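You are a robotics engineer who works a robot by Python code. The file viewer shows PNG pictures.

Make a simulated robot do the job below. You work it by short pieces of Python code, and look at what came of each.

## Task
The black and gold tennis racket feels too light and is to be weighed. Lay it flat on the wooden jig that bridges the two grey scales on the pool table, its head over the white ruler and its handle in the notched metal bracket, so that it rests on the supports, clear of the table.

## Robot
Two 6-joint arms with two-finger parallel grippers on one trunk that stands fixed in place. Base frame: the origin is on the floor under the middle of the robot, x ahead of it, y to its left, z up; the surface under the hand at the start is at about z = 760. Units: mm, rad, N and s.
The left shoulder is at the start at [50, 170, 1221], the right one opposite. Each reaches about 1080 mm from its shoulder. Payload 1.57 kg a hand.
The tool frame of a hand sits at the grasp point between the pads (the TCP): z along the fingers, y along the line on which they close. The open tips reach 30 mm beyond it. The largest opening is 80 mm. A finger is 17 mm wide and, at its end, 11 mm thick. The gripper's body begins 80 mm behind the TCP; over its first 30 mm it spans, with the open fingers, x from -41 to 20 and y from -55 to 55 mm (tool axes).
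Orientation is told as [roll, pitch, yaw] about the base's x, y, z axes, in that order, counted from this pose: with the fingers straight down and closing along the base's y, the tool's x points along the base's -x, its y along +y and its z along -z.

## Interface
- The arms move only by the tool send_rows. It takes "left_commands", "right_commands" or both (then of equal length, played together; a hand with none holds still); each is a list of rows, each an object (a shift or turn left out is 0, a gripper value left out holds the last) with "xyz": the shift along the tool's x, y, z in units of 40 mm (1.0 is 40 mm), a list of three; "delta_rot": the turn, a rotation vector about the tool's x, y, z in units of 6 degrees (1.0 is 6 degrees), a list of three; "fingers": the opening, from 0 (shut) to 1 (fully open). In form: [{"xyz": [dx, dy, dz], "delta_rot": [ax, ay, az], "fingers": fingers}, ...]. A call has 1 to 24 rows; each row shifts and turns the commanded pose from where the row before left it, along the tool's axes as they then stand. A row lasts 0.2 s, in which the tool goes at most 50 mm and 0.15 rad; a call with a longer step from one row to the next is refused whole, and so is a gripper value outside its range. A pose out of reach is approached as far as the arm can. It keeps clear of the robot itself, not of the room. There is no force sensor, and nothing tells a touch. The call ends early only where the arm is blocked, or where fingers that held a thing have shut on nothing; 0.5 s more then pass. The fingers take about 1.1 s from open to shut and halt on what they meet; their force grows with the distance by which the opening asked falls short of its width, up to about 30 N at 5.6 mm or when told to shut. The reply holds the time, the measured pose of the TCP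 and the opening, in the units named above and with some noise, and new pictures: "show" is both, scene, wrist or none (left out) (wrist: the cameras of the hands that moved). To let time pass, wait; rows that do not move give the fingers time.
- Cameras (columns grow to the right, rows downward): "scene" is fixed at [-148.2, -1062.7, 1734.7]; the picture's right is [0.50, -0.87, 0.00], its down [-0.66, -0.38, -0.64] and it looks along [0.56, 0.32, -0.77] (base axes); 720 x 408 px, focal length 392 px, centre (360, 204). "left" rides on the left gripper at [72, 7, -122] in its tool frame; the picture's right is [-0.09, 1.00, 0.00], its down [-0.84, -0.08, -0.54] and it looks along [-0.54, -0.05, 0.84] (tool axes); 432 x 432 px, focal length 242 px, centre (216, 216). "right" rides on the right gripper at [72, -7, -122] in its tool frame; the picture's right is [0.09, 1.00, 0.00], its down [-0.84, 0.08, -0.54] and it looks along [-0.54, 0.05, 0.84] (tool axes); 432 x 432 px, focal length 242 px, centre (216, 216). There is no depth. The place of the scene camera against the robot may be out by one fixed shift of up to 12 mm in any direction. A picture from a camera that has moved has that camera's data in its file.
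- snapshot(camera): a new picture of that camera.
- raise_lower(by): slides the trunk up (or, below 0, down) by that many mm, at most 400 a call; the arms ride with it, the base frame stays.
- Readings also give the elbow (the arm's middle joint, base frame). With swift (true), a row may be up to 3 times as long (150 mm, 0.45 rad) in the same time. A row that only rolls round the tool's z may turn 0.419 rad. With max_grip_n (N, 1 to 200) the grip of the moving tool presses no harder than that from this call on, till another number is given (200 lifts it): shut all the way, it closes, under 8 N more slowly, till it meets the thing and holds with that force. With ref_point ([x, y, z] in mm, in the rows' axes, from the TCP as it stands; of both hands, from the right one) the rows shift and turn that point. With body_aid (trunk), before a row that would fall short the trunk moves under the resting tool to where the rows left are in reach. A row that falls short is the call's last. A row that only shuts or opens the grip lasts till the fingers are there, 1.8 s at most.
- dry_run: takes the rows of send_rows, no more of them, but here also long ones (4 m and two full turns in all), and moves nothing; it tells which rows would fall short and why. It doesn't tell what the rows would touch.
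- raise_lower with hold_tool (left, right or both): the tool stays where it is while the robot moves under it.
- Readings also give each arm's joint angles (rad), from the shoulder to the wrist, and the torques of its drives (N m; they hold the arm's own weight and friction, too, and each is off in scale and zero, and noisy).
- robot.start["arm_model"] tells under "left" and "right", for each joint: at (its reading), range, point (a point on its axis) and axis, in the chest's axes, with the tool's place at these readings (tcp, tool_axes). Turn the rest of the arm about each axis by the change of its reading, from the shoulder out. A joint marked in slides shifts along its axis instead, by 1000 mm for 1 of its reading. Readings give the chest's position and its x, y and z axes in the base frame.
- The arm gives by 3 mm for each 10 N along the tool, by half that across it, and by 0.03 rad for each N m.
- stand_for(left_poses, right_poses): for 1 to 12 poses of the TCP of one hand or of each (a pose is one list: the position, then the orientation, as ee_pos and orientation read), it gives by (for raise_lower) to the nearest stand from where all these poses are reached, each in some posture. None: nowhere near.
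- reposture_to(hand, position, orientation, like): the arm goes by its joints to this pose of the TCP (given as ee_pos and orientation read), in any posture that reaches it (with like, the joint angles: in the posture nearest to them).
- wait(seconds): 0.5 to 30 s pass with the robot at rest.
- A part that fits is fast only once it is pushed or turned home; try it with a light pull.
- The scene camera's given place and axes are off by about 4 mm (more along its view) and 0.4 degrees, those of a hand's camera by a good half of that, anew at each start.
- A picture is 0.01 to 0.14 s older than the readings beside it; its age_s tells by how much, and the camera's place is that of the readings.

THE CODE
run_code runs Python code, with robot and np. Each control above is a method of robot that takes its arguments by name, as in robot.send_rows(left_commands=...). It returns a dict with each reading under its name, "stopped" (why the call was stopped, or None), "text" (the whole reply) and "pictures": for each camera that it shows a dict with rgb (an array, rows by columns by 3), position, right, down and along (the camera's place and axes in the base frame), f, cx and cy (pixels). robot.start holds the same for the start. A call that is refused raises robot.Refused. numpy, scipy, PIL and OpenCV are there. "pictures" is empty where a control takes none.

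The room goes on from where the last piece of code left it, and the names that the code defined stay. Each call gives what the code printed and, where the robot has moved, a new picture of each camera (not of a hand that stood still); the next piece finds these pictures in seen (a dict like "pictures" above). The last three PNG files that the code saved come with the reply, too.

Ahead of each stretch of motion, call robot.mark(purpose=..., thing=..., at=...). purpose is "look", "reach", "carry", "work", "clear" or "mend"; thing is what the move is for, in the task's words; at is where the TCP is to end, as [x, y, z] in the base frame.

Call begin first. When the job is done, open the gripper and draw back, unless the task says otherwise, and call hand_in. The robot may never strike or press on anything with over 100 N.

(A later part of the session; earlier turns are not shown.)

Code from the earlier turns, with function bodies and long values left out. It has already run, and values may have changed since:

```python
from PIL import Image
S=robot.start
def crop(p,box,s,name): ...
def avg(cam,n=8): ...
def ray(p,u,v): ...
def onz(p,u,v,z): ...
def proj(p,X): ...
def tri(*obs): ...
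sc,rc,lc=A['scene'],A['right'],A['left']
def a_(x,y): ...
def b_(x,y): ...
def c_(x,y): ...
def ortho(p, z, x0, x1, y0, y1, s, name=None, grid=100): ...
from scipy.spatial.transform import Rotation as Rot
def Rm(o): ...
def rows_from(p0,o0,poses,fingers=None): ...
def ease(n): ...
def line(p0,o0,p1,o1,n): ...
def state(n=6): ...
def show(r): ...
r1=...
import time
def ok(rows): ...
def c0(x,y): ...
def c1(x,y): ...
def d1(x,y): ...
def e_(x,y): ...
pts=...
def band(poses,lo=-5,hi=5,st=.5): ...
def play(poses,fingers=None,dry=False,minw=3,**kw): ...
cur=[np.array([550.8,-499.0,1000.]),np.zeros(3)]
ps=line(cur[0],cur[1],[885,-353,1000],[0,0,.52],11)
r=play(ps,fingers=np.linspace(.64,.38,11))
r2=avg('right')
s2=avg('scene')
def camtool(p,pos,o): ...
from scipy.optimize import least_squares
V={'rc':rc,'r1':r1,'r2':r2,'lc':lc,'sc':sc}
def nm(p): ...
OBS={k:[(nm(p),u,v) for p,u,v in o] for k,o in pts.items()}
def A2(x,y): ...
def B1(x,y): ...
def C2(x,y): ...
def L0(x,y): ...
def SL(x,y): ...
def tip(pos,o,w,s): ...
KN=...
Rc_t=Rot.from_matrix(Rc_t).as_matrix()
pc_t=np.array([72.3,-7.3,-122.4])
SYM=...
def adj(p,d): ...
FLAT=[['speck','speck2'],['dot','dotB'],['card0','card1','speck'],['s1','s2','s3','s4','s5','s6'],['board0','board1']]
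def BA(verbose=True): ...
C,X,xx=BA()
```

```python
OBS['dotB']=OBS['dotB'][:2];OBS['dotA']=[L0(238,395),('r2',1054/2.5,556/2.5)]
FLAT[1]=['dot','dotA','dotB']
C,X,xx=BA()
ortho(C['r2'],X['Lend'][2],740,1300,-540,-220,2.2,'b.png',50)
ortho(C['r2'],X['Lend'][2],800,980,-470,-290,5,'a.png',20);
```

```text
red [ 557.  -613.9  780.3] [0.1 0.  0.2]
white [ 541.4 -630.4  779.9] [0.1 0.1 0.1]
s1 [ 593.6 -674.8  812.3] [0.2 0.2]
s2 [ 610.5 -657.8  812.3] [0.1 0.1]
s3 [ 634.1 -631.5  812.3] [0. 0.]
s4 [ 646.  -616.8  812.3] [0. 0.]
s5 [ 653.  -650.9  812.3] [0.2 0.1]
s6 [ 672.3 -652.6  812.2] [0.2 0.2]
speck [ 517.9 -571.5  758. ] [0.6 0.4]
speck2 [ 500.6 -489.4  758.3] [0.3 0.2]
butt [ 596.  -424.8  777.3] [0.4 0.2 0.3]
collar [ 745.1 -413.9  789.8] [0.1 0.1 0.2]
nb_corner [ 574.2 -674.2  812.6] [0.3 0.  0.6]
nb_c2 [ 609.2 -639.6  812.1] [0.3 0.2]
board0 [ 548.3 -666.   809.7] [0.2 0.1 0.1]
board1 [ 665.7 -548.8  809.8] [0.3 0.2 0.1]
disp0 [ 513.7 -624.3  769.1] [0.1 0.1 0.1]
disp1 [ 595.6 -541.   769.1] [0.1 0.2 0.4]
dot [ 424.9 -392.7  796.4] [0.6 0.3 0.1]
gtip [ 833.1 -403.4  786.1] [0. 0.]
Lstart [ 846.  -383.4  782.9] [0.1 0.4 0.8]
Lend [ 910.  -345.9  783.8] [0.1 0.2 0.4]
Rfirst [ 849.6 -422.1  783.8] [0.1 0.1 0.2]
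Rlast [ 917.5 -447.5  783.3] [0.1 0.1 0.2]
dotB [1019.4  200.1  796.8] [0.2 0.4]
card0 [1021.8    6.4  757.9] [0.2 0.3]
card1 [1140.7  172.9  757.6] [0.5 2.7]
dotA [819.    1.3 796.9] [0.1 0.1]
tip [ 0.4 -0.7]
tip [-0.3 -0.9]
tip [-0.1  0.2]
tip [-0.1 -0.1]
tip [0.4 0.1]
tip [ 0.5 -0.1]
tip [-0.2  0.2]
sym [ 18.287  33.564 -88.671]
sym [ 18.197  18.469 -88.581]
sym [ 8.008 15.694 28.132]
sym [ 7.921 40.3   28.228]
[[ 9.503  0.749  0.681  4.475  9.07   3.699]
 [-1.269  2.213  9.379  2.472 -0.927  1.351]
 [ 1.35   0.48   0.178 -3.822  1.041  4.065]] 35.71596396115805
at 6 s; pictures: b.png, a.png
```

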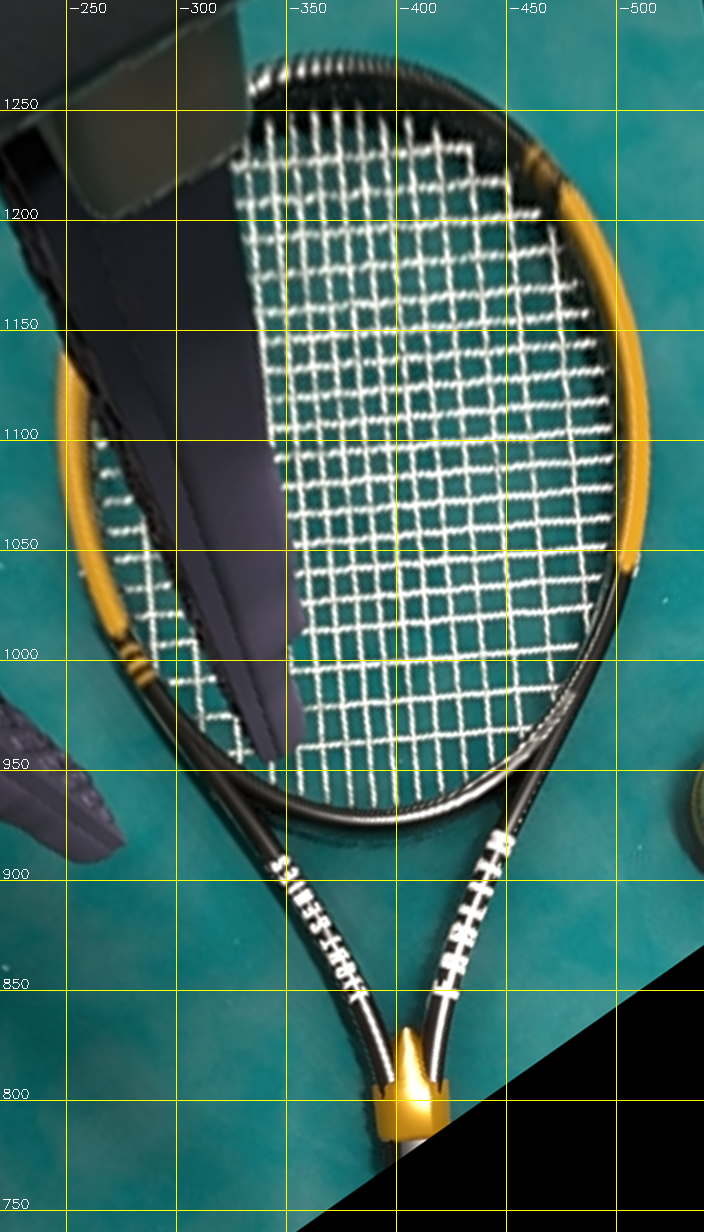

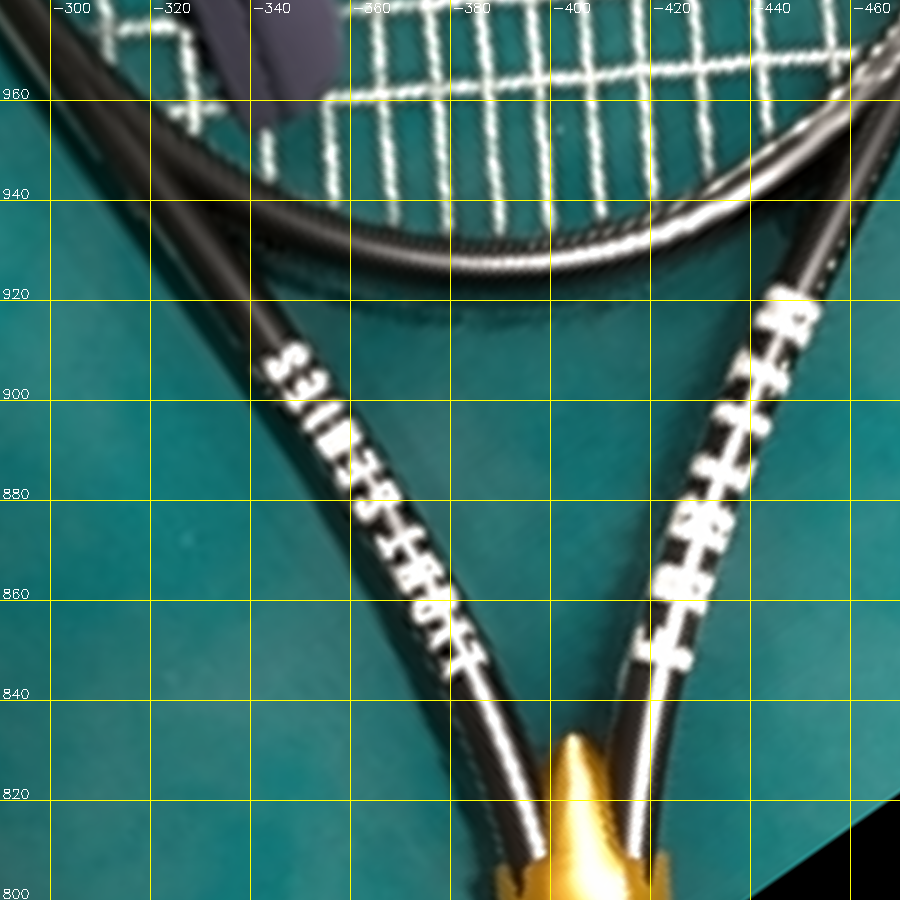

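```python
robot.mark(purpose='reach',thing='black and gold tennis racket',at=[895,-355,794])
r=robot.raise_lower(by=-160);show(r);cur[0][2]-=160
r3=avg('right');s3=avg('scene');l3=avg('left',2)
V['r3']=r3
r3a=adj(r3,xx[6:12])
ortho(r3a,X['Lend'][2],800,980,-470,-290,5,'a.png',20);
crop(r3,(0,0,432,432),2.5,'b.png')
```

```text
None {'time': 8.0, 'right_ee_pos': [882.0, -352.2, 840.9], 'right_orientation': [0.004, -0.004, 0.523], 'right_width': 29.6, 'right_joint angles': [0.216, 0.0, 0.225, 0.225, 0.005, -1.569, -0.738], 'right_joint torques': [0.49, -0.05, -0.22, -0.03, 0.0, -0.01, -0.03], 'left_ee_pos': [792.6, 170.1, 838.7], 'chest position': [0.7, -0.9, 1059.4]}
at 8 s; pictures: scene, right, left, a.png, b.png
```

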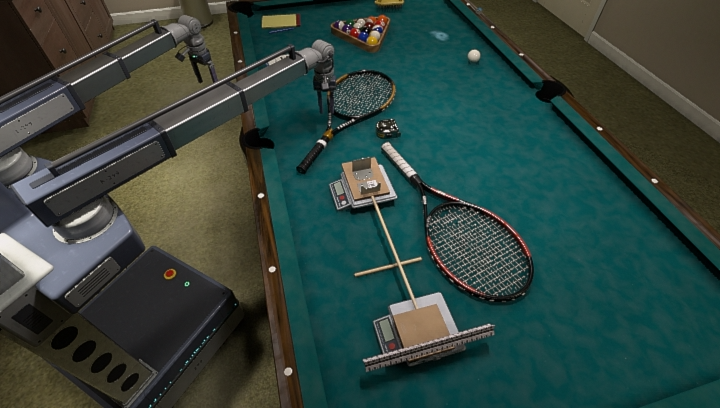

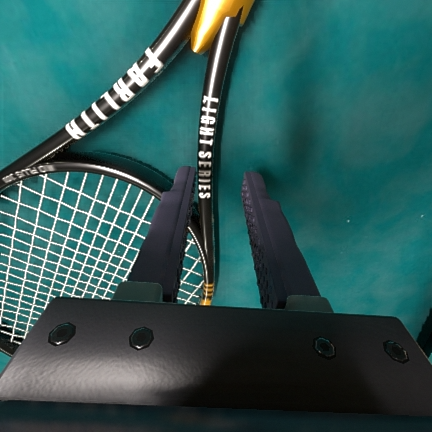

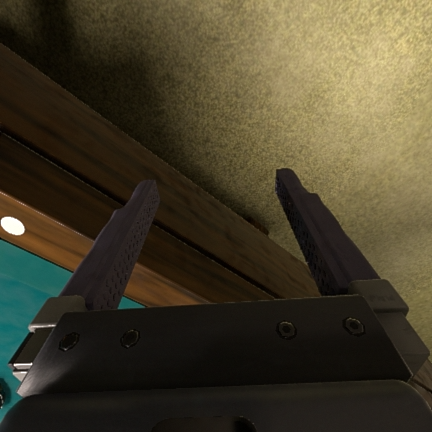

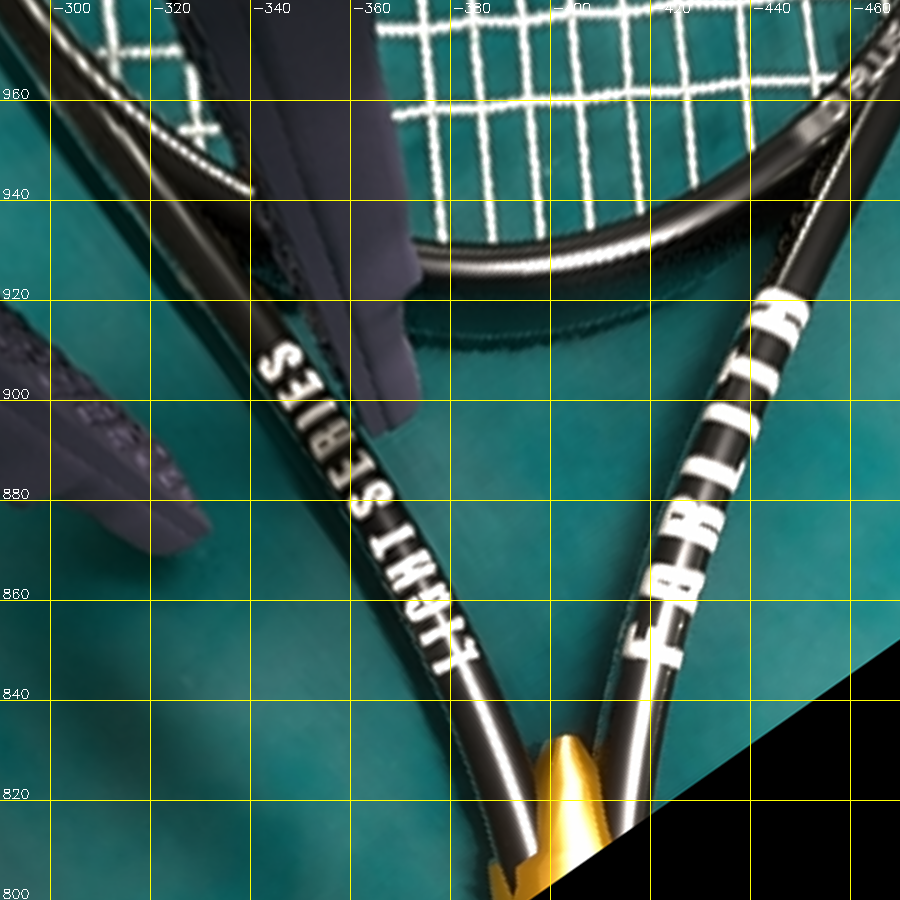

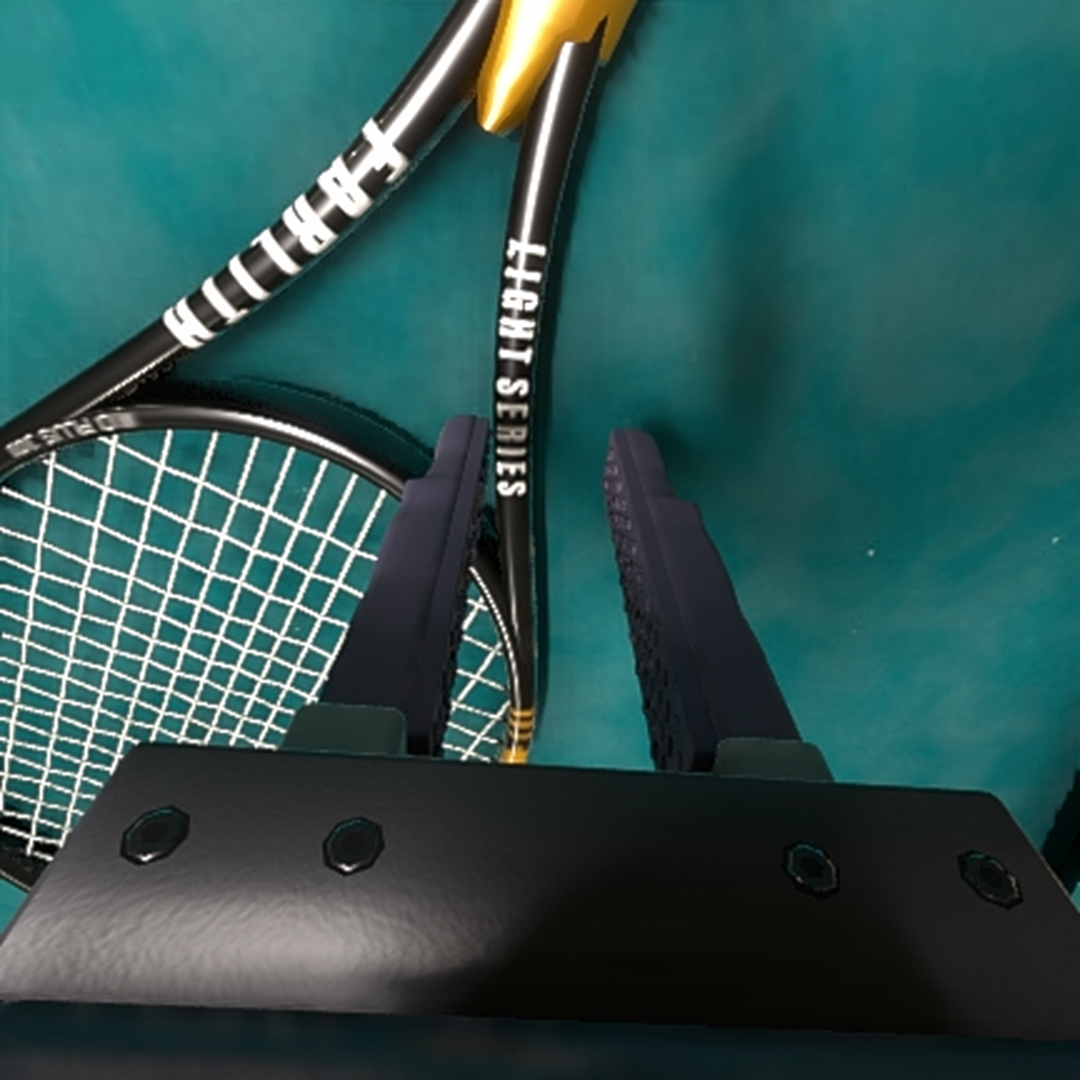

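```python
def R3(x,y): return('r3',x/2.5,y/2.5)
def R2_(x,y): return('r2',x/2.5,y/2.5)
OBS['sp3']=[R2_(750,405),R3(871,552)];OBS['sp4']=[R2_(866,396),R3(1055,540)]
OBS['Lstart'].append(R3(527,241));OBS['Lend'].append(R3(511,498));OBS['Rlast'].append(R3(187,324));OBS['gtip'].append(R3(495,133))
FLAT[0]=['speck','speck2','sp3','sp4']
del OBS['card1'];FLAT[2]=['card0','speck']
C,X,xx=BA(False)
for k in('sp3','sp4','speck','Lstart','Lend','Rlast','gtip','butt','board0','nb_corner'):print(k,X[k])
a,b=[onz(C['r3'],x/2.5,y/2.5,X['Lend'][2]) for x,y in[(513,390),(511,490)]];print(a,b,np.arctan2(b[1]-a[1],b[0]-a[0]))
```

```text
[[ 9.333  1.321  1.333  5.041  8.957  3.799]
 [-1.514  2.016  9.228  1.854  0.695  0.764]
 [ 2.099  0.264  0.567 -1.213  2.215  1.298]] 31.170224358417915
sp3 [ 862.499 -208.929  757.881]
sp4 [ 817.849 -155.199  757.91 ]
speck [ 517.895 -571.191  757.928]
Lstart [ 846.651 -382.735  782.763]
Lend [ 910.25  -345.149  784.482]
Rlast [ 917.018 -446.776  783.436]
gtip [ 832.445 -401.898  786.501]
butt [ 595.976 -424.357  777.258]
board0 [ 548.448 -665.679  809.536]
nb_corner [ 574.362 -673.842  812.424]
[ 880.827 -364.245  784.482] [ 908.167 -346.687  784.482] 0.5708921517086749
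at 8 s; pictures: none, as the robot has not moved
```

```python
cur=[np.array([881.8,-351.6,839.6]),np.array([0,0,.522])]
r=play(line(cur[0],cur[1],[895,-355.1,839.6],[0,0,.57],2))
assert r and np.hypot(r['right_ee_pos'][0]-895,r['right_ee_pos'][1]+355.1)<4
r=robot.raise_lower(by=-46.5);show(r);cur[0][2]-=46.5
r4=avg('right');s4=avg('scene')
ortho(adj(r4,xx[6:12]),784,800,980,-470,-290,5,'a.png',20);
crop(r4,(0,0,432,432),2.5,'b.png')
```

```text
band [np.float64(-2.0), np.float64(-1.5), np.float64(-1.0), np.float64(-0.5), np.float64(0.0), np.float64(0.5), np.float64(1.0), np.float64(1.5), np.float64(2.0), np.float64(2.5)]
None {'time': 8.8, 'right_ee_pos': [895.5, -355.2, 839.4], 'right_orientation': [0.001, 0.0, 0.57], 'right_width': 29.6, 'right_joint angles': [0.216, 0.0, 0.232, 0.232, 0.002, -1.571, -0.785], 'right_joint torques': [0.73, -0.05, -0.19, 0.07, 0.05, -0.11, -0.04], 'left_ee_pos': [792.7, 170.2, 838.5], 'chest position': [0.8, -0.9, 1059.4]}
[]
None {'time': 10.1, 'right_ee_pos': [894.8, -356.1, 793.0], 'right_orientation': [0.001, -0.002, 0.57], 'right_width': 29.6, 'right_joint angles': [0.216, 0.0, 0.232, 0.232, 0.003, -1.571, -0.785], 'right_joint torques': [0.18, -0.09, -0.21, -0.06, 0.0, 0.0, -0.01], 'left_ee_pos': [793.8, 170.1, 793.1], 'chest position': [0.1, 0.4, 1012.6]}
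at 10 s; pictures: scene, right, left, a.png, b.png
```

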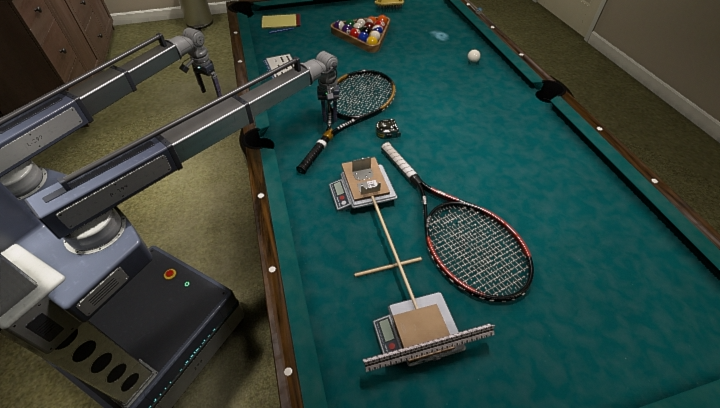

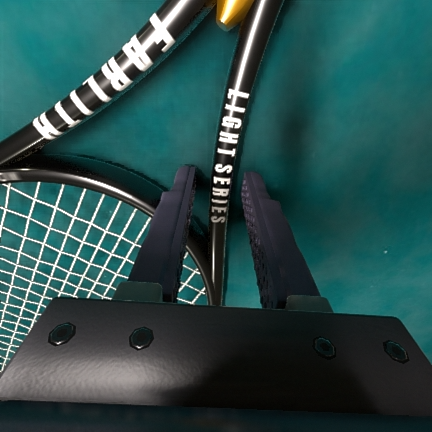

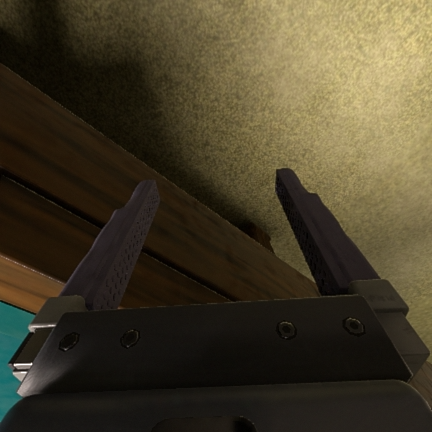

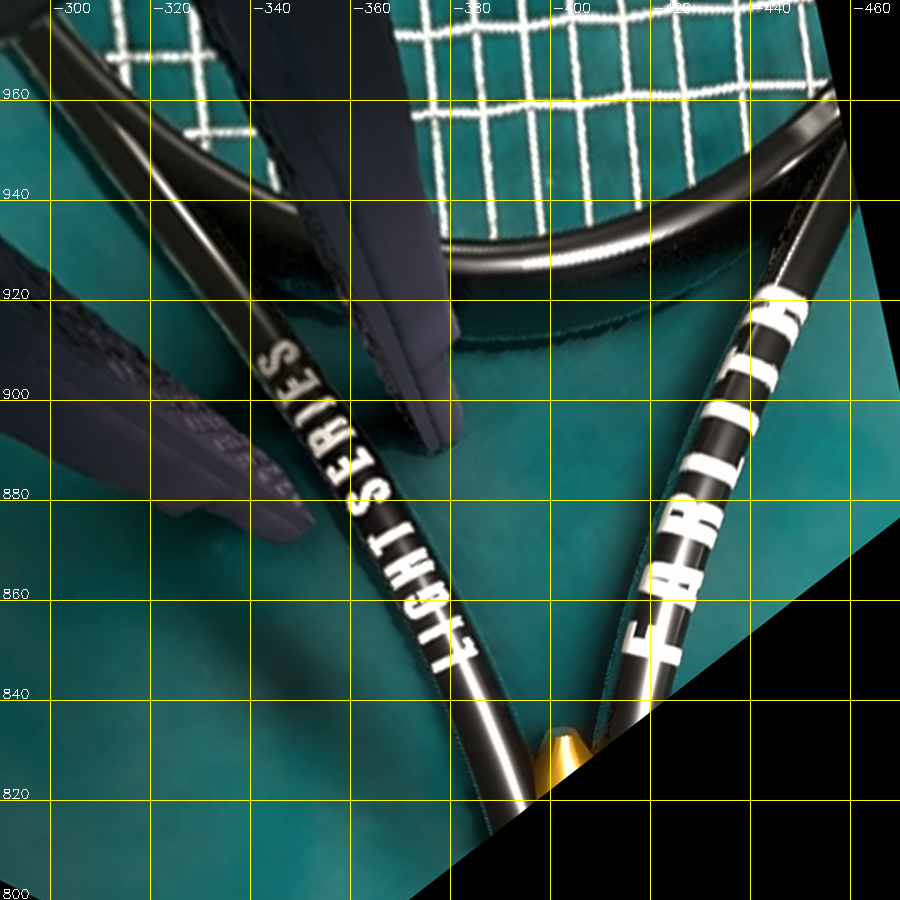

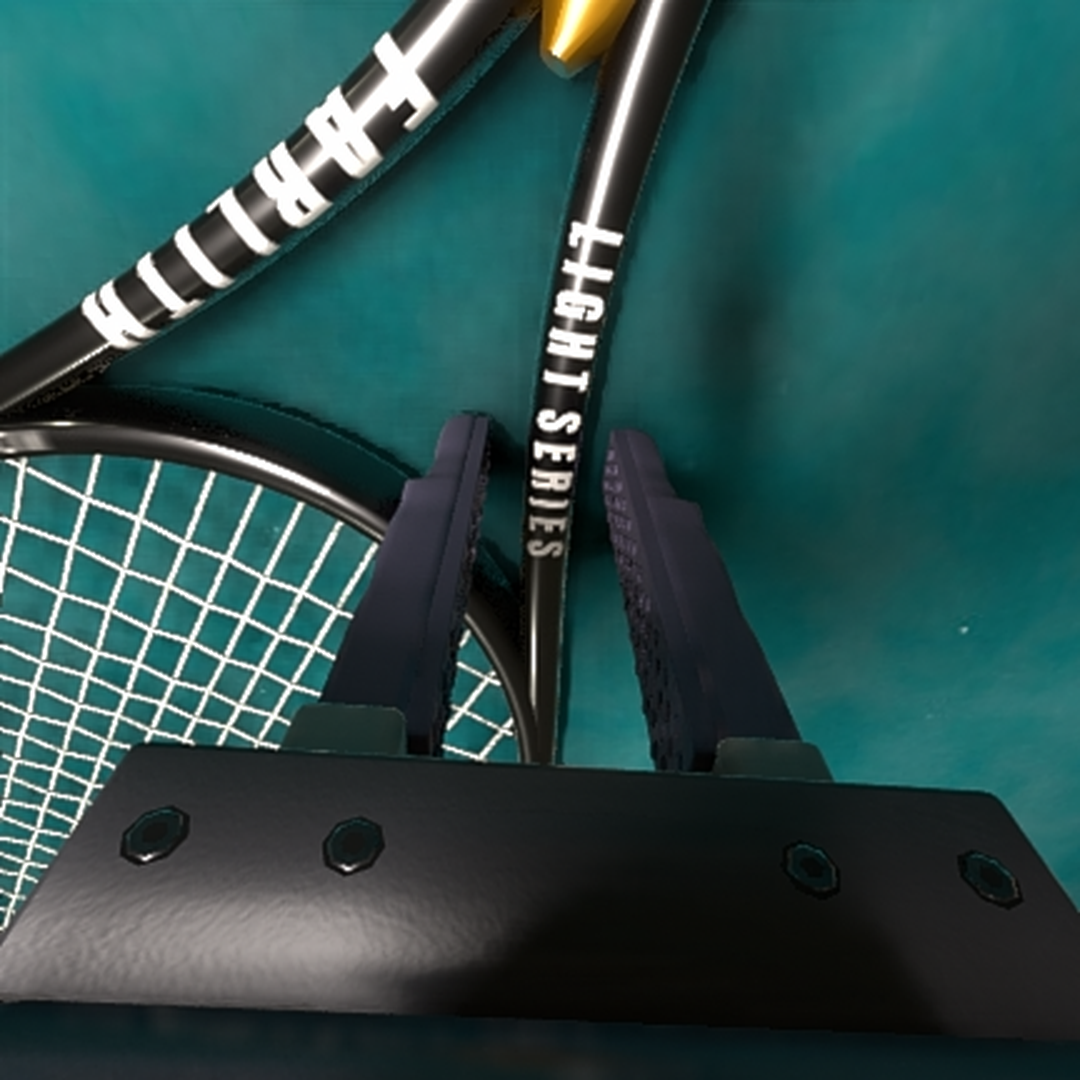

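```python
r=robot.send_rows(right_commands=[{'fingers':0}]);show(r)
r5=avg('right',4)
assert 6<r['right_width']<16
robot.mark(purpose='carry',thing='black and gold tennis racket',at=[895,-355,943])
r=robot.raise_lower(by=150);show(r);cur[0][2]+=150;rd6=r
r6=avg('right');s6=avg('scene')
Image.fromarray(np.hstack([r4['rgb'],r5['rgb'],r6['rgb']]).astype(np.uint8)).save('a.png')
crop(s6,(280,20,430,180),7,'b.png')
crop(r6,(0,0,432,432),2.5,'c.png')
```

```text
None {'time': 11.4, 'right_ee_pos': [895.3, -356.1, 792.9], 'right_orientation': [0.006, -0.001, 0.566], 'right_width': 12.6, 'right_joint angles': [0.216, 0.0, 0.232, 0.232, 0.002, -1.573, -0.782], 'right_joint torques': [0.08, -0.06, -0.73, -0.63, -0.03, -0.24, -0.13], 'left_ee_pos': [793.6, 170.5, 792.3], 'chest position': [0.2, 0.4, 1012.5]}
None {'time': 13.7, 'right_ee_pos': [895.5, -355.3, 942.2], 'right_orientation': [0.006, 0.0, 0.572], 'right_width': 12.1, 'right_joint angles': [0.216, 0.0, 0.232, 0.232, 0.003, -1.573, -0.787], 'right_joint torques': [0.09, -0.04, -0.06, 0.18, -0.09, -0.01, -0.02], 'left_ee_pos': [794.2, 169.5, 942.7], 'chest position': [2.4, -0.4, 1163.9]}
at 14 s; pictures: scene, right, left, a.png, b.png, c.png
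```

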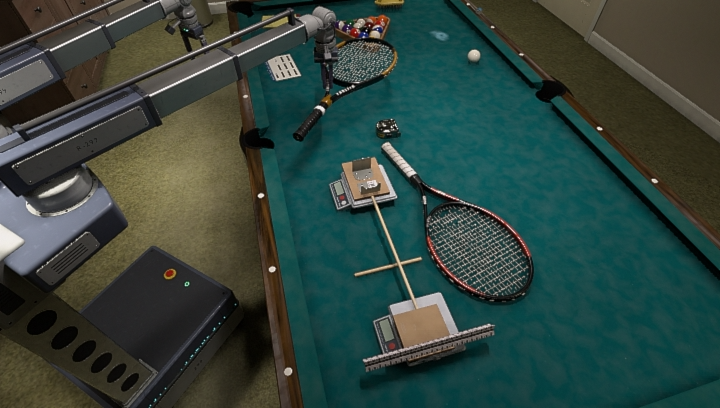

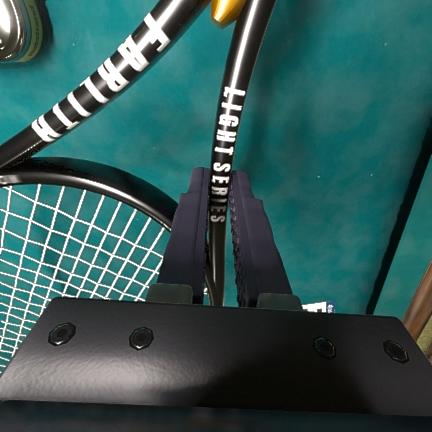

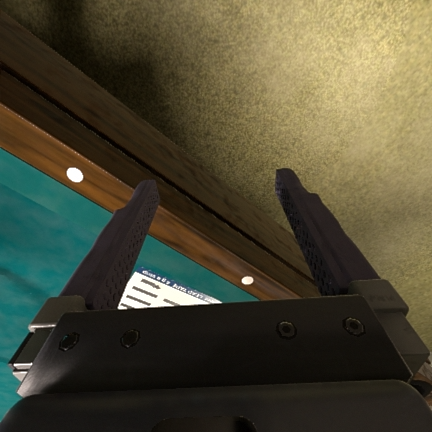

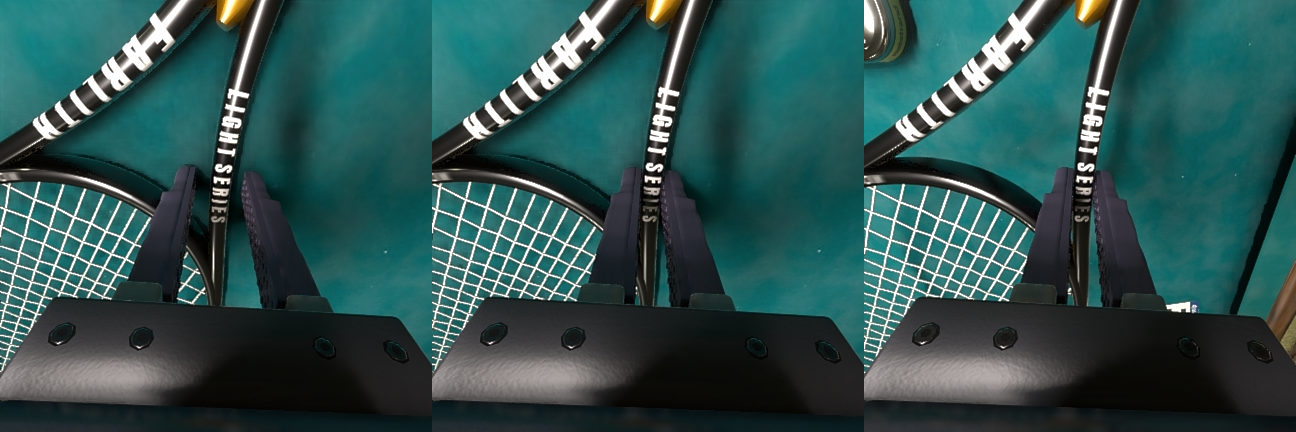

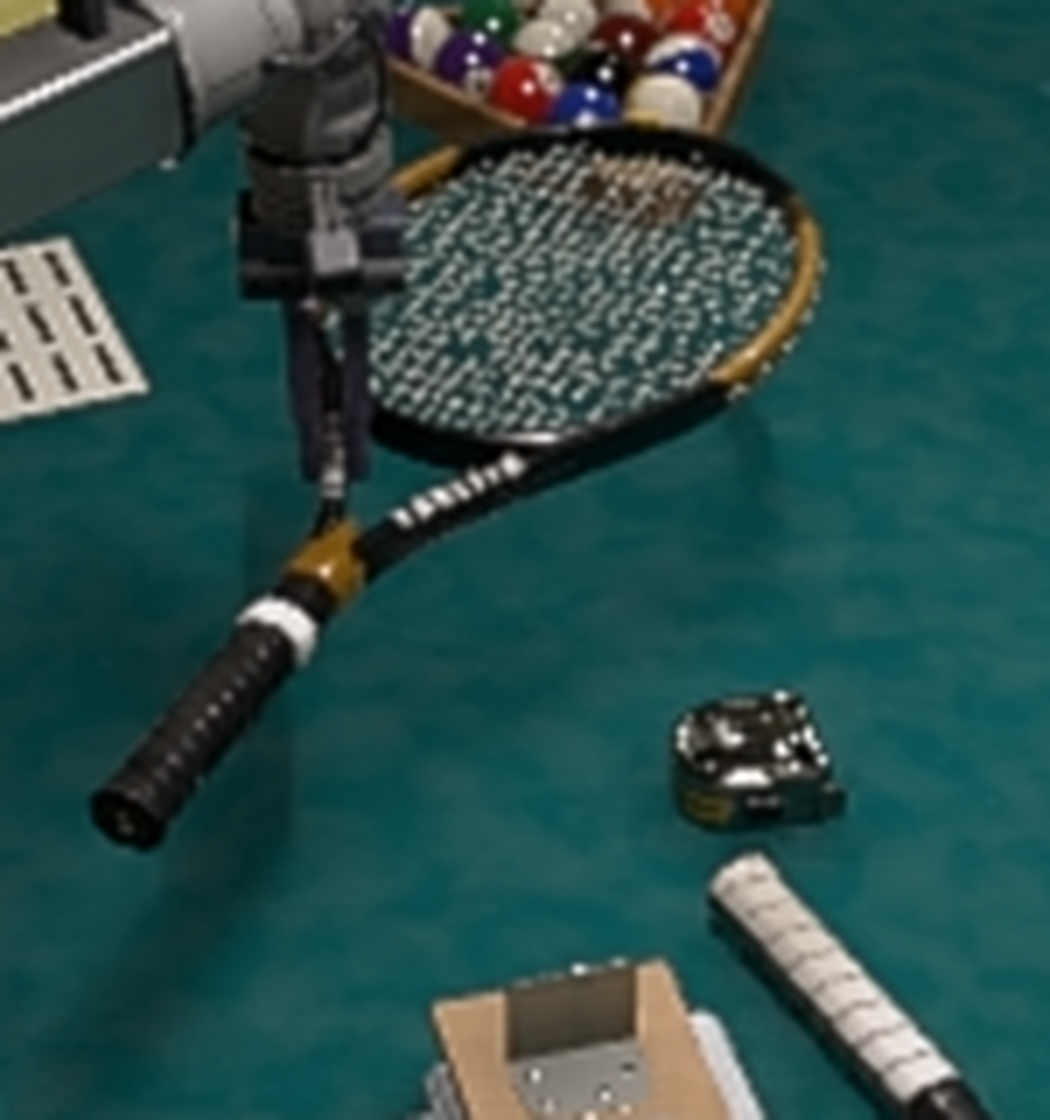

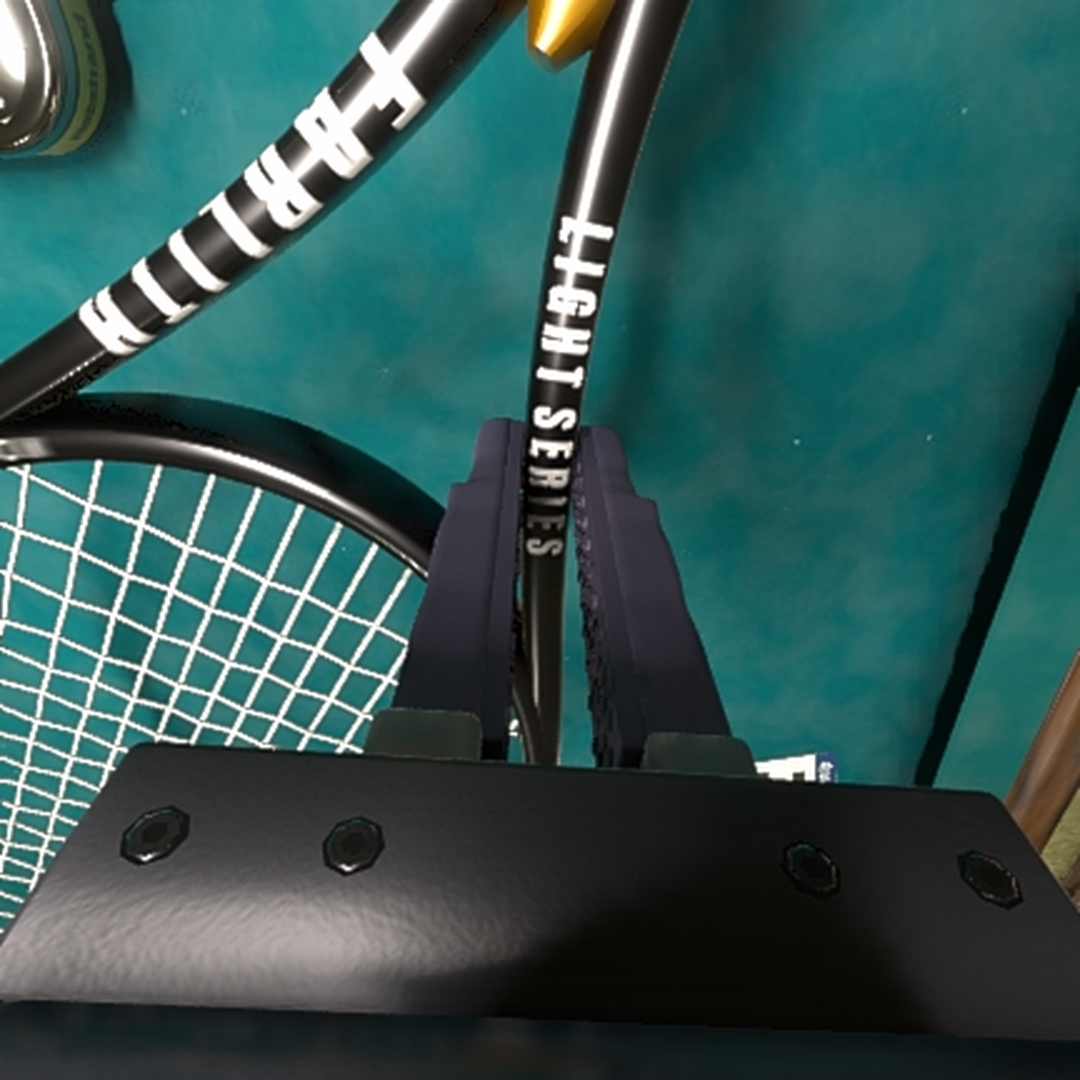

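```python
SC=C['sc']
M={k:X[k] for k in('butt','collar','Lstart','Lend','Rfirst','Rlast','gtip')}
M['gR0']=onz(SC,*C2(728,706)[1:],783);M['gL1']=onz(SC,*C2(464,437)[1:],783);M['gR1']=onz(SC,*C2(818,492)[1:],783)
r4a=adj(r4,xx[6:12])
M['st1']=onz(r4a,163/2.5,465/2.5,775)
def fitM(obs,x0=None):
    c=np.array([895,-355,793.])
    def T(x,P): return Rot.from_euler('xyz',x[3:]).apply(P-c)+x[:3]
    def f(x): return np.concatenate([(proj(p,T(x,M[k]))-[u,v])/.5 for k,p,u,v in obs])
    s=least_squares(f,x0,loss='soft_l1',f_scale=2);print('res',np.abs(f(s.x).reshape(-1,2)*.5).max(1).round(1))
    print('pose',s.x[:3],np.degrees(s.x[3:]));return (lambda P:T(s.x,np.array(P,float))),s.x
def W6(p): 
    p=adj(p,xx[6:12]);return [(k,p,x/2.5,y/2.5) for k,x,y in[('Lstart',588,220),('Lend',543,557),('Rfirst',393,80),('Rlast',111,322),('gtip',549,68)]]
ob=W6(r6)+[(k,SC,280+x/7,20+y/7) for k,x,y in[('butt',124,822),('collar',280,619),('Rfirst',403,519),('Rlast',513,464),('gR0',714,379),('gL1',460,153),('gR1',797,194)]]
T6,x6=fitM(ob,[895,-355,943,0,0,0])
print('butt',T6(M['butt']))
# jig
def sca(p): q=dict(SC);q['rgb']=p['rgb'];return q
zb=809.6
print('board',[onz(SC,240+x/8,120+y/8,zb) for x,y in[(917,635),(814,350),(1078,294),(1198,577)]])
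print('notch plate base',[onz(SC,240+x/8,120+y/8,810) for x,y in[(969,594),(1120,567)]])
print('back plate base',[onz(SC,240+x/8,120+y/8,812) for x,y in[(902,413),(1046,386)]], [onz(C['rc'],100+x/6,170+y/6,812) for x,y in[(499,606),(352,699)]])
print('head board',[onz(SC,320+x/6,230+y/6,zb) for x,y in[(441,514),(701,444),(812,700),(530,780),(580,476)]])
for z in(825,835,845):print('ruler',[onz(SC,320+x/6,230+y/6,z) for x,y in[(262,795),(1047,574)]])
ortho(sca(s6),812,80,780,-1200,-500,1.6,'a.png',50)
ortho(C['r1'],812,520,740,-750,-530,4.5,'b.png',20)
crop(s6,(355,315,505,385),9,'c.png')
```

```text
res [0.9 0.6 0.1 0.9 1.9 0.3 0.7 0.3 0.4 0.6 0.3 0.2]
pose [ 895.293 -355.176  940.962] [-0.167 -0.474  1.078]
butt [ 597.767 -430.192  922.949]
board [array([ 548.709, -665.995,  809.6  ]), array([ 665.502, -548.554,  809.6  ]), array([ 751.319, -629.285,  809.6  ]), array([ 630.166, -747.617,  809.6  ])]
notch plate base [array([ 577.096, -673.309,  810.   ]), array([ 619.289, -718.416,  810.   ])]
back plate base [array([ 649.351, -600.932,  812.   ]), array([ 692.841, -645.183,  812.   ])] [array([ 648.419, -601.668,  812.   ]), array([ 692.088, -645.57 ,  812.   ])]
head board [array([ 264.318, -941.243,  809.6  ]), array([  346.737, -1023.23 ,   809.6  ]), array([  266.846, -1102.651,   809.6  ]), array([  184.039, -1018.982,   809.6  ]), array([ 308.185, -984.538,  809.6  ])]
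ruler [array([ 123.77 , -934.225,  825.   ]), array([  354.551, -1166.343,   825.   ])]
ruler [array([ 120.824, -935.73 ,  835.   ]), array([  349.063, -1165.291,   835.   ])]
ruler [array([ 117.878, -937.236,  845.   ]), array([  343.575, -1164.239,   845.   ])]
at 14 s; pictures: a.png, b.png, c.png
```

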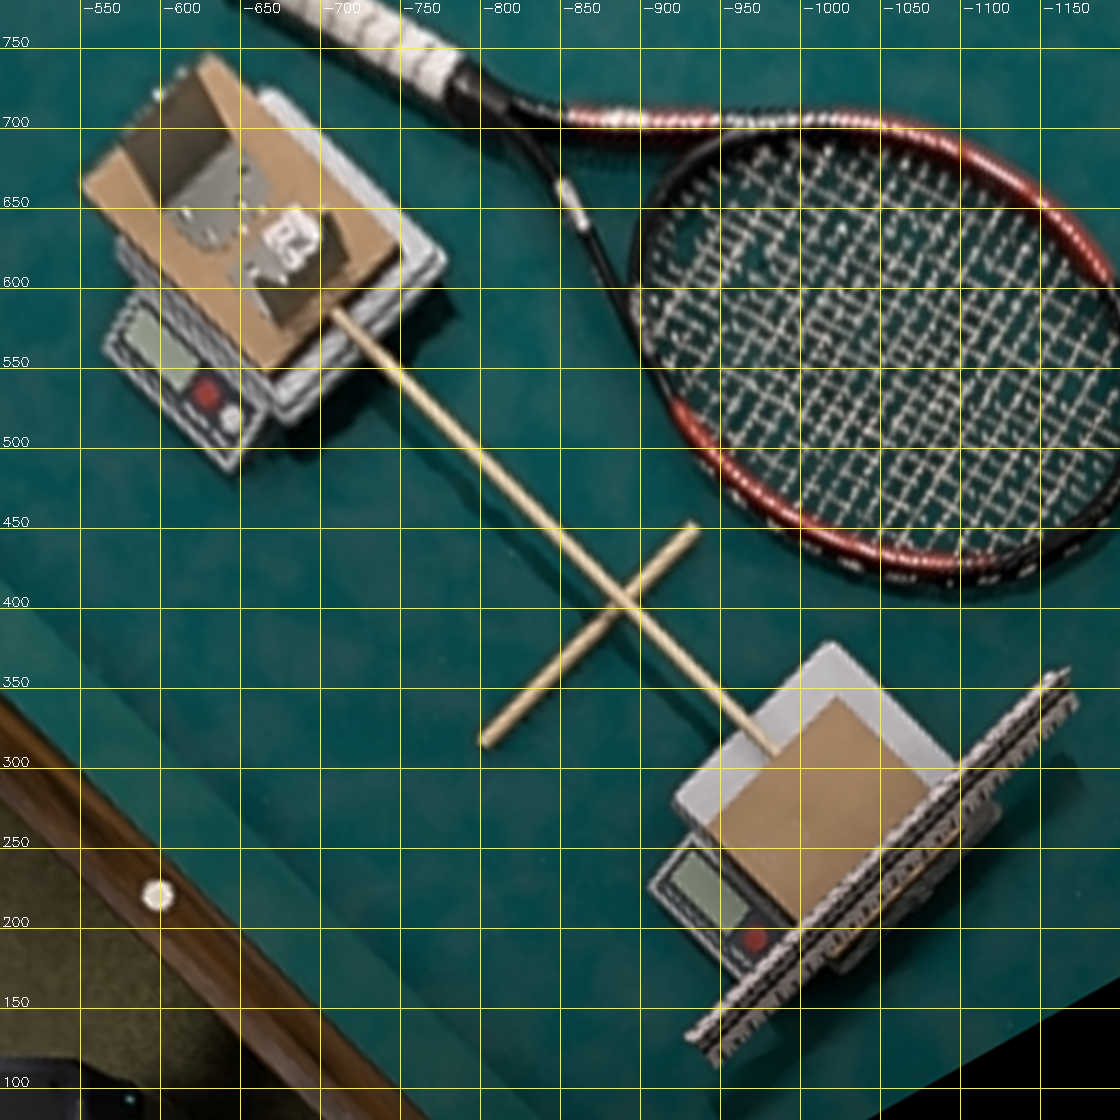

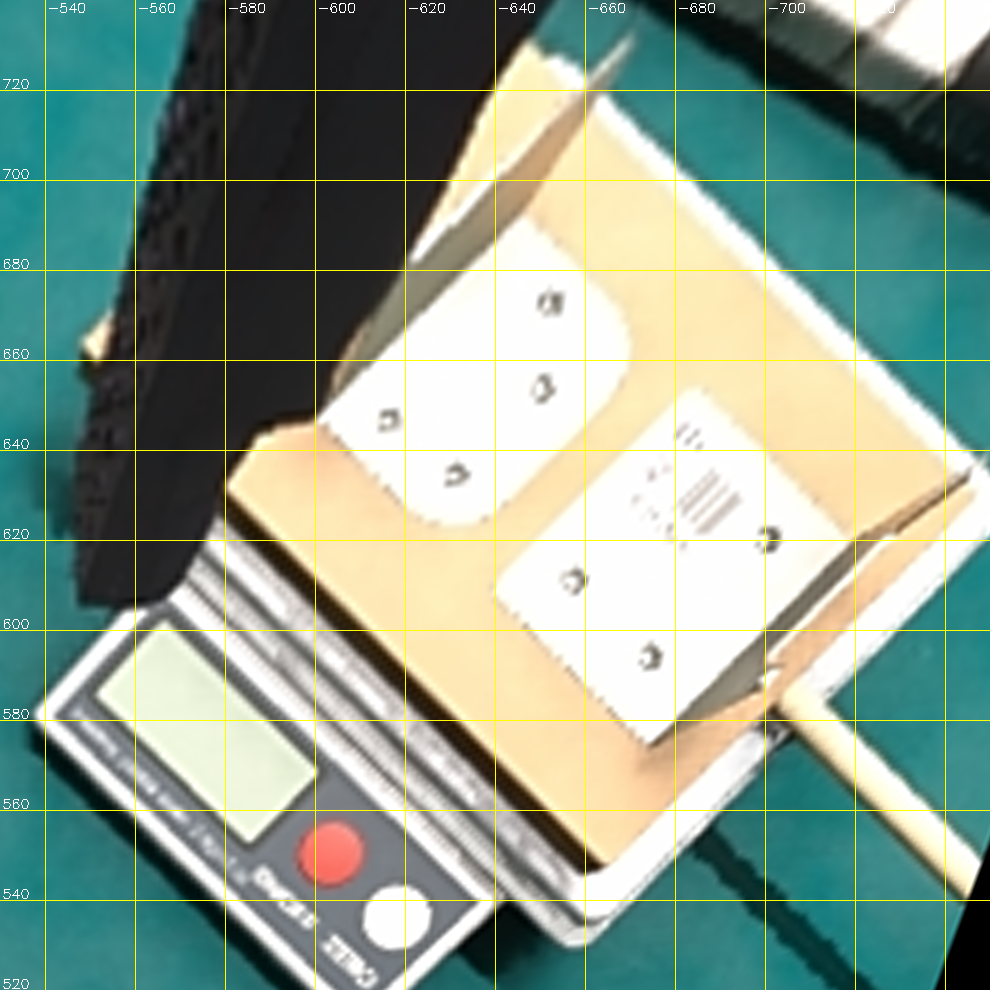

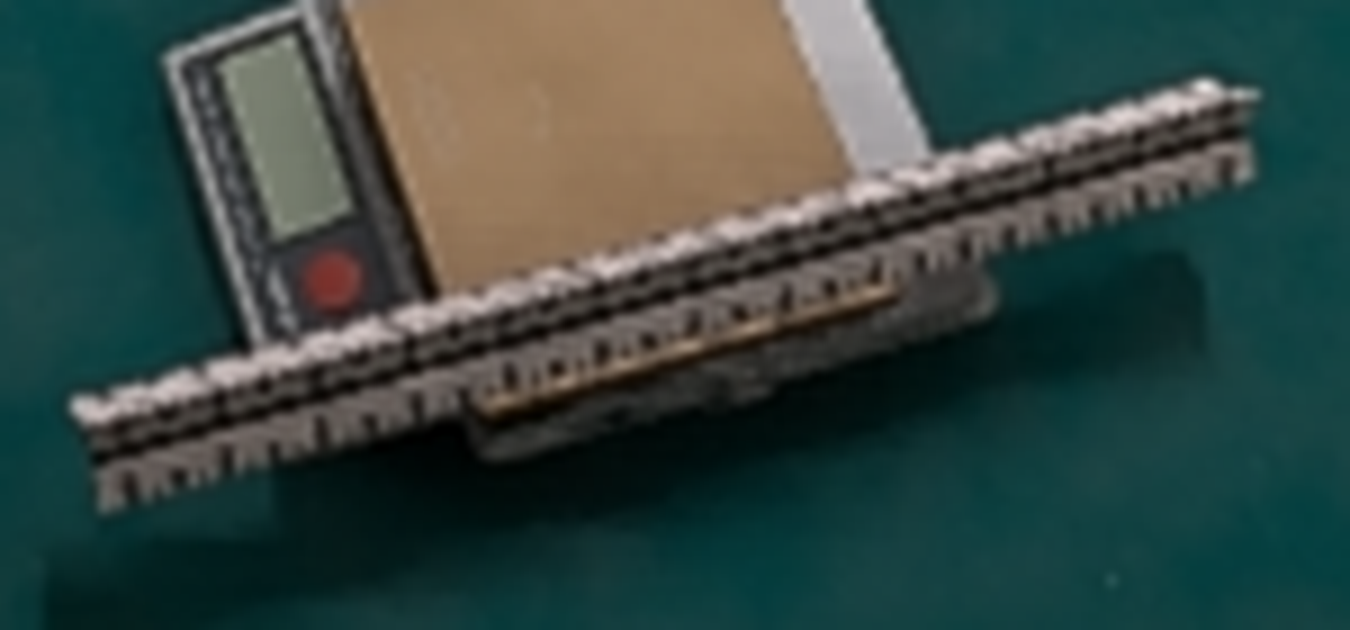

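```python
BP=np.array([670.6,-623.3]);ja=np.radians(-135.5);ju=np.array([np.cos(ja),np.sin(ja)]);jv=np.array([-ju[1],ju[0]])
def J(P): P=np.array(P,float);return np.r_[(P[:2]-BP)@ju,(P[:2]-BP)@jv,P[2:]].round(1)
def onplane(p,u,v,n,c):
    o,d=ray(p,u,v);return o+d*(c-(o[:2]-BP)@n)/(d[:2]@n)
print('notch',J([596.5,-696]),[J(onplane(SC,240+x/8,120+y/8,ju,103)) for x,y in[(968,533),(1012,552),(1085,540),(1124,503)]])
print('notch r1',[J(onplane(C['r1'],x/7,y/7,ju,104)) for x,y in[(378,1020),(262,1157),(192,1210),(370,990)]])
print('back top',[J(onplane(SC,240+x/8,120+y/8,ju,0)) for x,y in[(900,325),(1047,300)]])
b=[J(onz(SC,355+x/9,315+y/9,zb)) for x,y in[(100,515),(1256,180)]];print('ruler foot',b)
print('ridge',J(onplane(SC,355+1260/9,315+93/9,jv,b[1][1])),J(onplane(SC,355+76/9,315+418/9,jv,b[0][1])), 'far foot',J(onz(SC,355+1212/9,315+78/9,zb)))
dyaw=ja-np.radians(5.1)-x6[5]
rel=Rot.from_euler('z',dyaw).apply(T6(M['butt'])-[895.3,-355.6,942.5])
tgt=np.r_[BP+ju*11-rel[:2],cur[0][2]];yaw=cur[1][2]+dyaw;print(tgt,yaw)
ps=line(cur[0],cur[1],tgt,[0,0,yaw],24)
play(ps,dry=True)
```

```text
notch [103.8  -0.1] [array([103. , -30.9, 846.9]), array([103. , -13. , 831.1]), array([103. ,  16.7, 829.7]), array([103. ,  31.9, 846.7])]
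notch r1 [array([104. , -17.8, 837.9]), array([104. ,  20.3, 836.2]), array([104. ,  26.9, 849.5]), array([104. , -33.1, 855.2])]
back top [array([  0. , -31.3, 862.4]), array([  0. ,  30.2, 861.4])]
ruler foot [array([ 625.3, -160.4,  809.6]), array([622.4, 161.9, 809.6])]
ridge [609.4 161.9 836.8] [ 602.4 -160.4  815.2] far foot [593.4 163.8 809.6]
[ 475.58  -874.023  943.1  ] -1.9027556871486695
band [np.float64(1.0)]
not played right hand would fall short: row 16 (row 16: the arm can't take that pose from this posture; short by 24.0 mm and 0.087 rad; another posture of the arm reaches the last pose; with body_aid the robot looks for a place from which the rows are in reach)
at 14 s; pictures: scene
```

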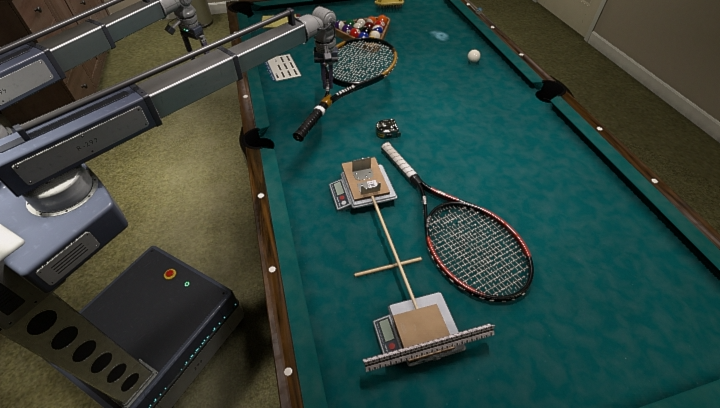

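```python
def edges(poses_fn,c=0,span=4,st=.5):
    g=[z for z in np.arange(c-span,c+span+.01,st) if ok(poses_fn(z))]
    return (g[0],g[-1]) if g else None
def probe(d,z0):
    def fn(z):
        n=8;P=[(cur[0]+np.r_[np.array(d)*(i+1)/n,-(z0+(z-z0)*(i+1)/n)],cur[1]) for i in range(n)]
        P+=[(P[-1][0]+np.r_[np.array(d)/np.linalg.norm(d)*3*(i+1),0],cur[1]) for i in range(4)]
        return rows_from(cur[0],cur[1],P)
    return fn
def near(z): return rows_from(cur[0],cur[1],[(cur[0]+[-3*(i+1),0,-z],cur[1]) for i in range(6)])
e0=edges(near);print(e0);z0=np.mean(e0)
ex=edges(probe([-400,0],z0),z0);print(ex)
ed=edges(probe([-420,-520],z0),z0,5);print(ed)
```

```text
(np.float64(-2.0), np.float64(2.0))
(np.float64(-2.5), np.float64(1.0))
(np.float64(1.5), np.float64(2.0))
at 14 s; pictures: scene
```

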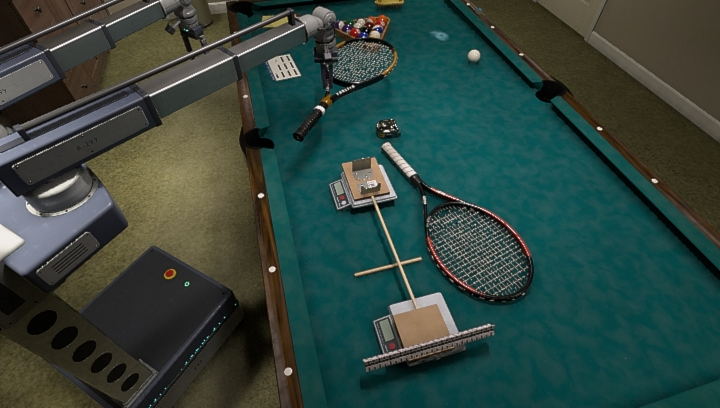

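```python
print(robot.dry_run(right_commands=probe([-420,-520],0)(3.5))['text'])
print(robot.dry_run(right_commands=probe([-420,-520],0)(0))['text'])
t=time.time()
for ro,pi in [(0.002,0),(-.002,0),(0.004,-.002),(-0.004,.002),(-0.004,-.002),(0.004,.002)]:
    print(ro,pi,''.join('#' if ok(rows_from(cur[0]+[0,0,dz],cur[1]+np.r_[Rot.from_euler('z',-cur[1][2]).apply([ro,pi,0])],ps)) else '.' for dz in np.arange(-3,3.1,.5)),time.time()-t)
```

```text
right hand would fall short: row 3, 4, 5, 6 (row 3: the arm can't take that pose from this posture; short by 53.0 mm and 0.0 rad; no clear posture reaches the last pose from here; with body_aid the robot looks for a place from which the rows are in reach)
right hand would fall short: row 7, 8, 9, 10 (row 7: the arm can't take that pose from this posture; short by 10.0 mm and 0.0 rad; another posture of the arm reaches the last pose; with body_aid the robot looks for a place from which the rows are in reach)
0.002 0 ............. 3.6720163822174072
-0.002 0 .......##.... 7.619195461273193
0.004 -0.002 ............. 11.949875593185425
-0.004 0.002 ....###...... 16.000834941864014
-0.004 -0.002 .......##.... 19.90008544921875
0.004 0.002 ............. 24.190349340438843
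at 14 s; pictures: scene
```

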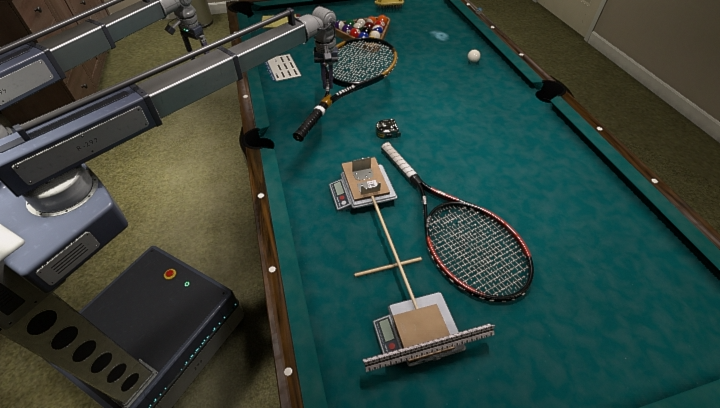

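```python
def withz(poses,zs): return [(p-[0,0,z],o) for (p,o),z in zip(poses,zs)]
def trace(poses,step=3):
    zs=[];c=0
    for k in range(0,len(poses),step):
        n=min(step,len(poses)-k)
        g=[z for z in np.arange(c-3.5,c+3.51,.5) if ok(rows_from(cur[0],cur[1],withz(poses[:k+n],zs+[z]*n)))]
        if not g: print('none at',k);return None
        c=(g[0]+g[-1])/2;zs+=[c]*n;print(k,g[0],g[-1])
    return zs
zs=trace(ps)
if zs:
    zs=np.convolve(np.r_[zs[0],zs,zs[-1]],np.ones(3)/3,'valid');print(zs)
    print(band(withz(ps,zs),-3,3))
```

```text
0 -2.0 2.0
3 -2.5 1.0
6 -2.25 1.25
9 -2.0 2.0
12 0.0 3.5
15 1.25 4.75
18 0.0 3.5
21 -0.75 3.75
[ 0.     0.    -0.25  -0.5   -0.75  -0.667 -0.583 -0.5   -0.333 -0.167
  0.     0.583  1.167  1.75   2.167  2.583  3.     2.583  2.167  1.75
  1.667  1.583  1.5    1.5  ]
[np.float64(-1.5), np.float64(-1.0), np.float64(-0.5), np.float64(0.0), np.float64(0.5), np.float64(1.0)]
at 14 s; pictures: scene
```

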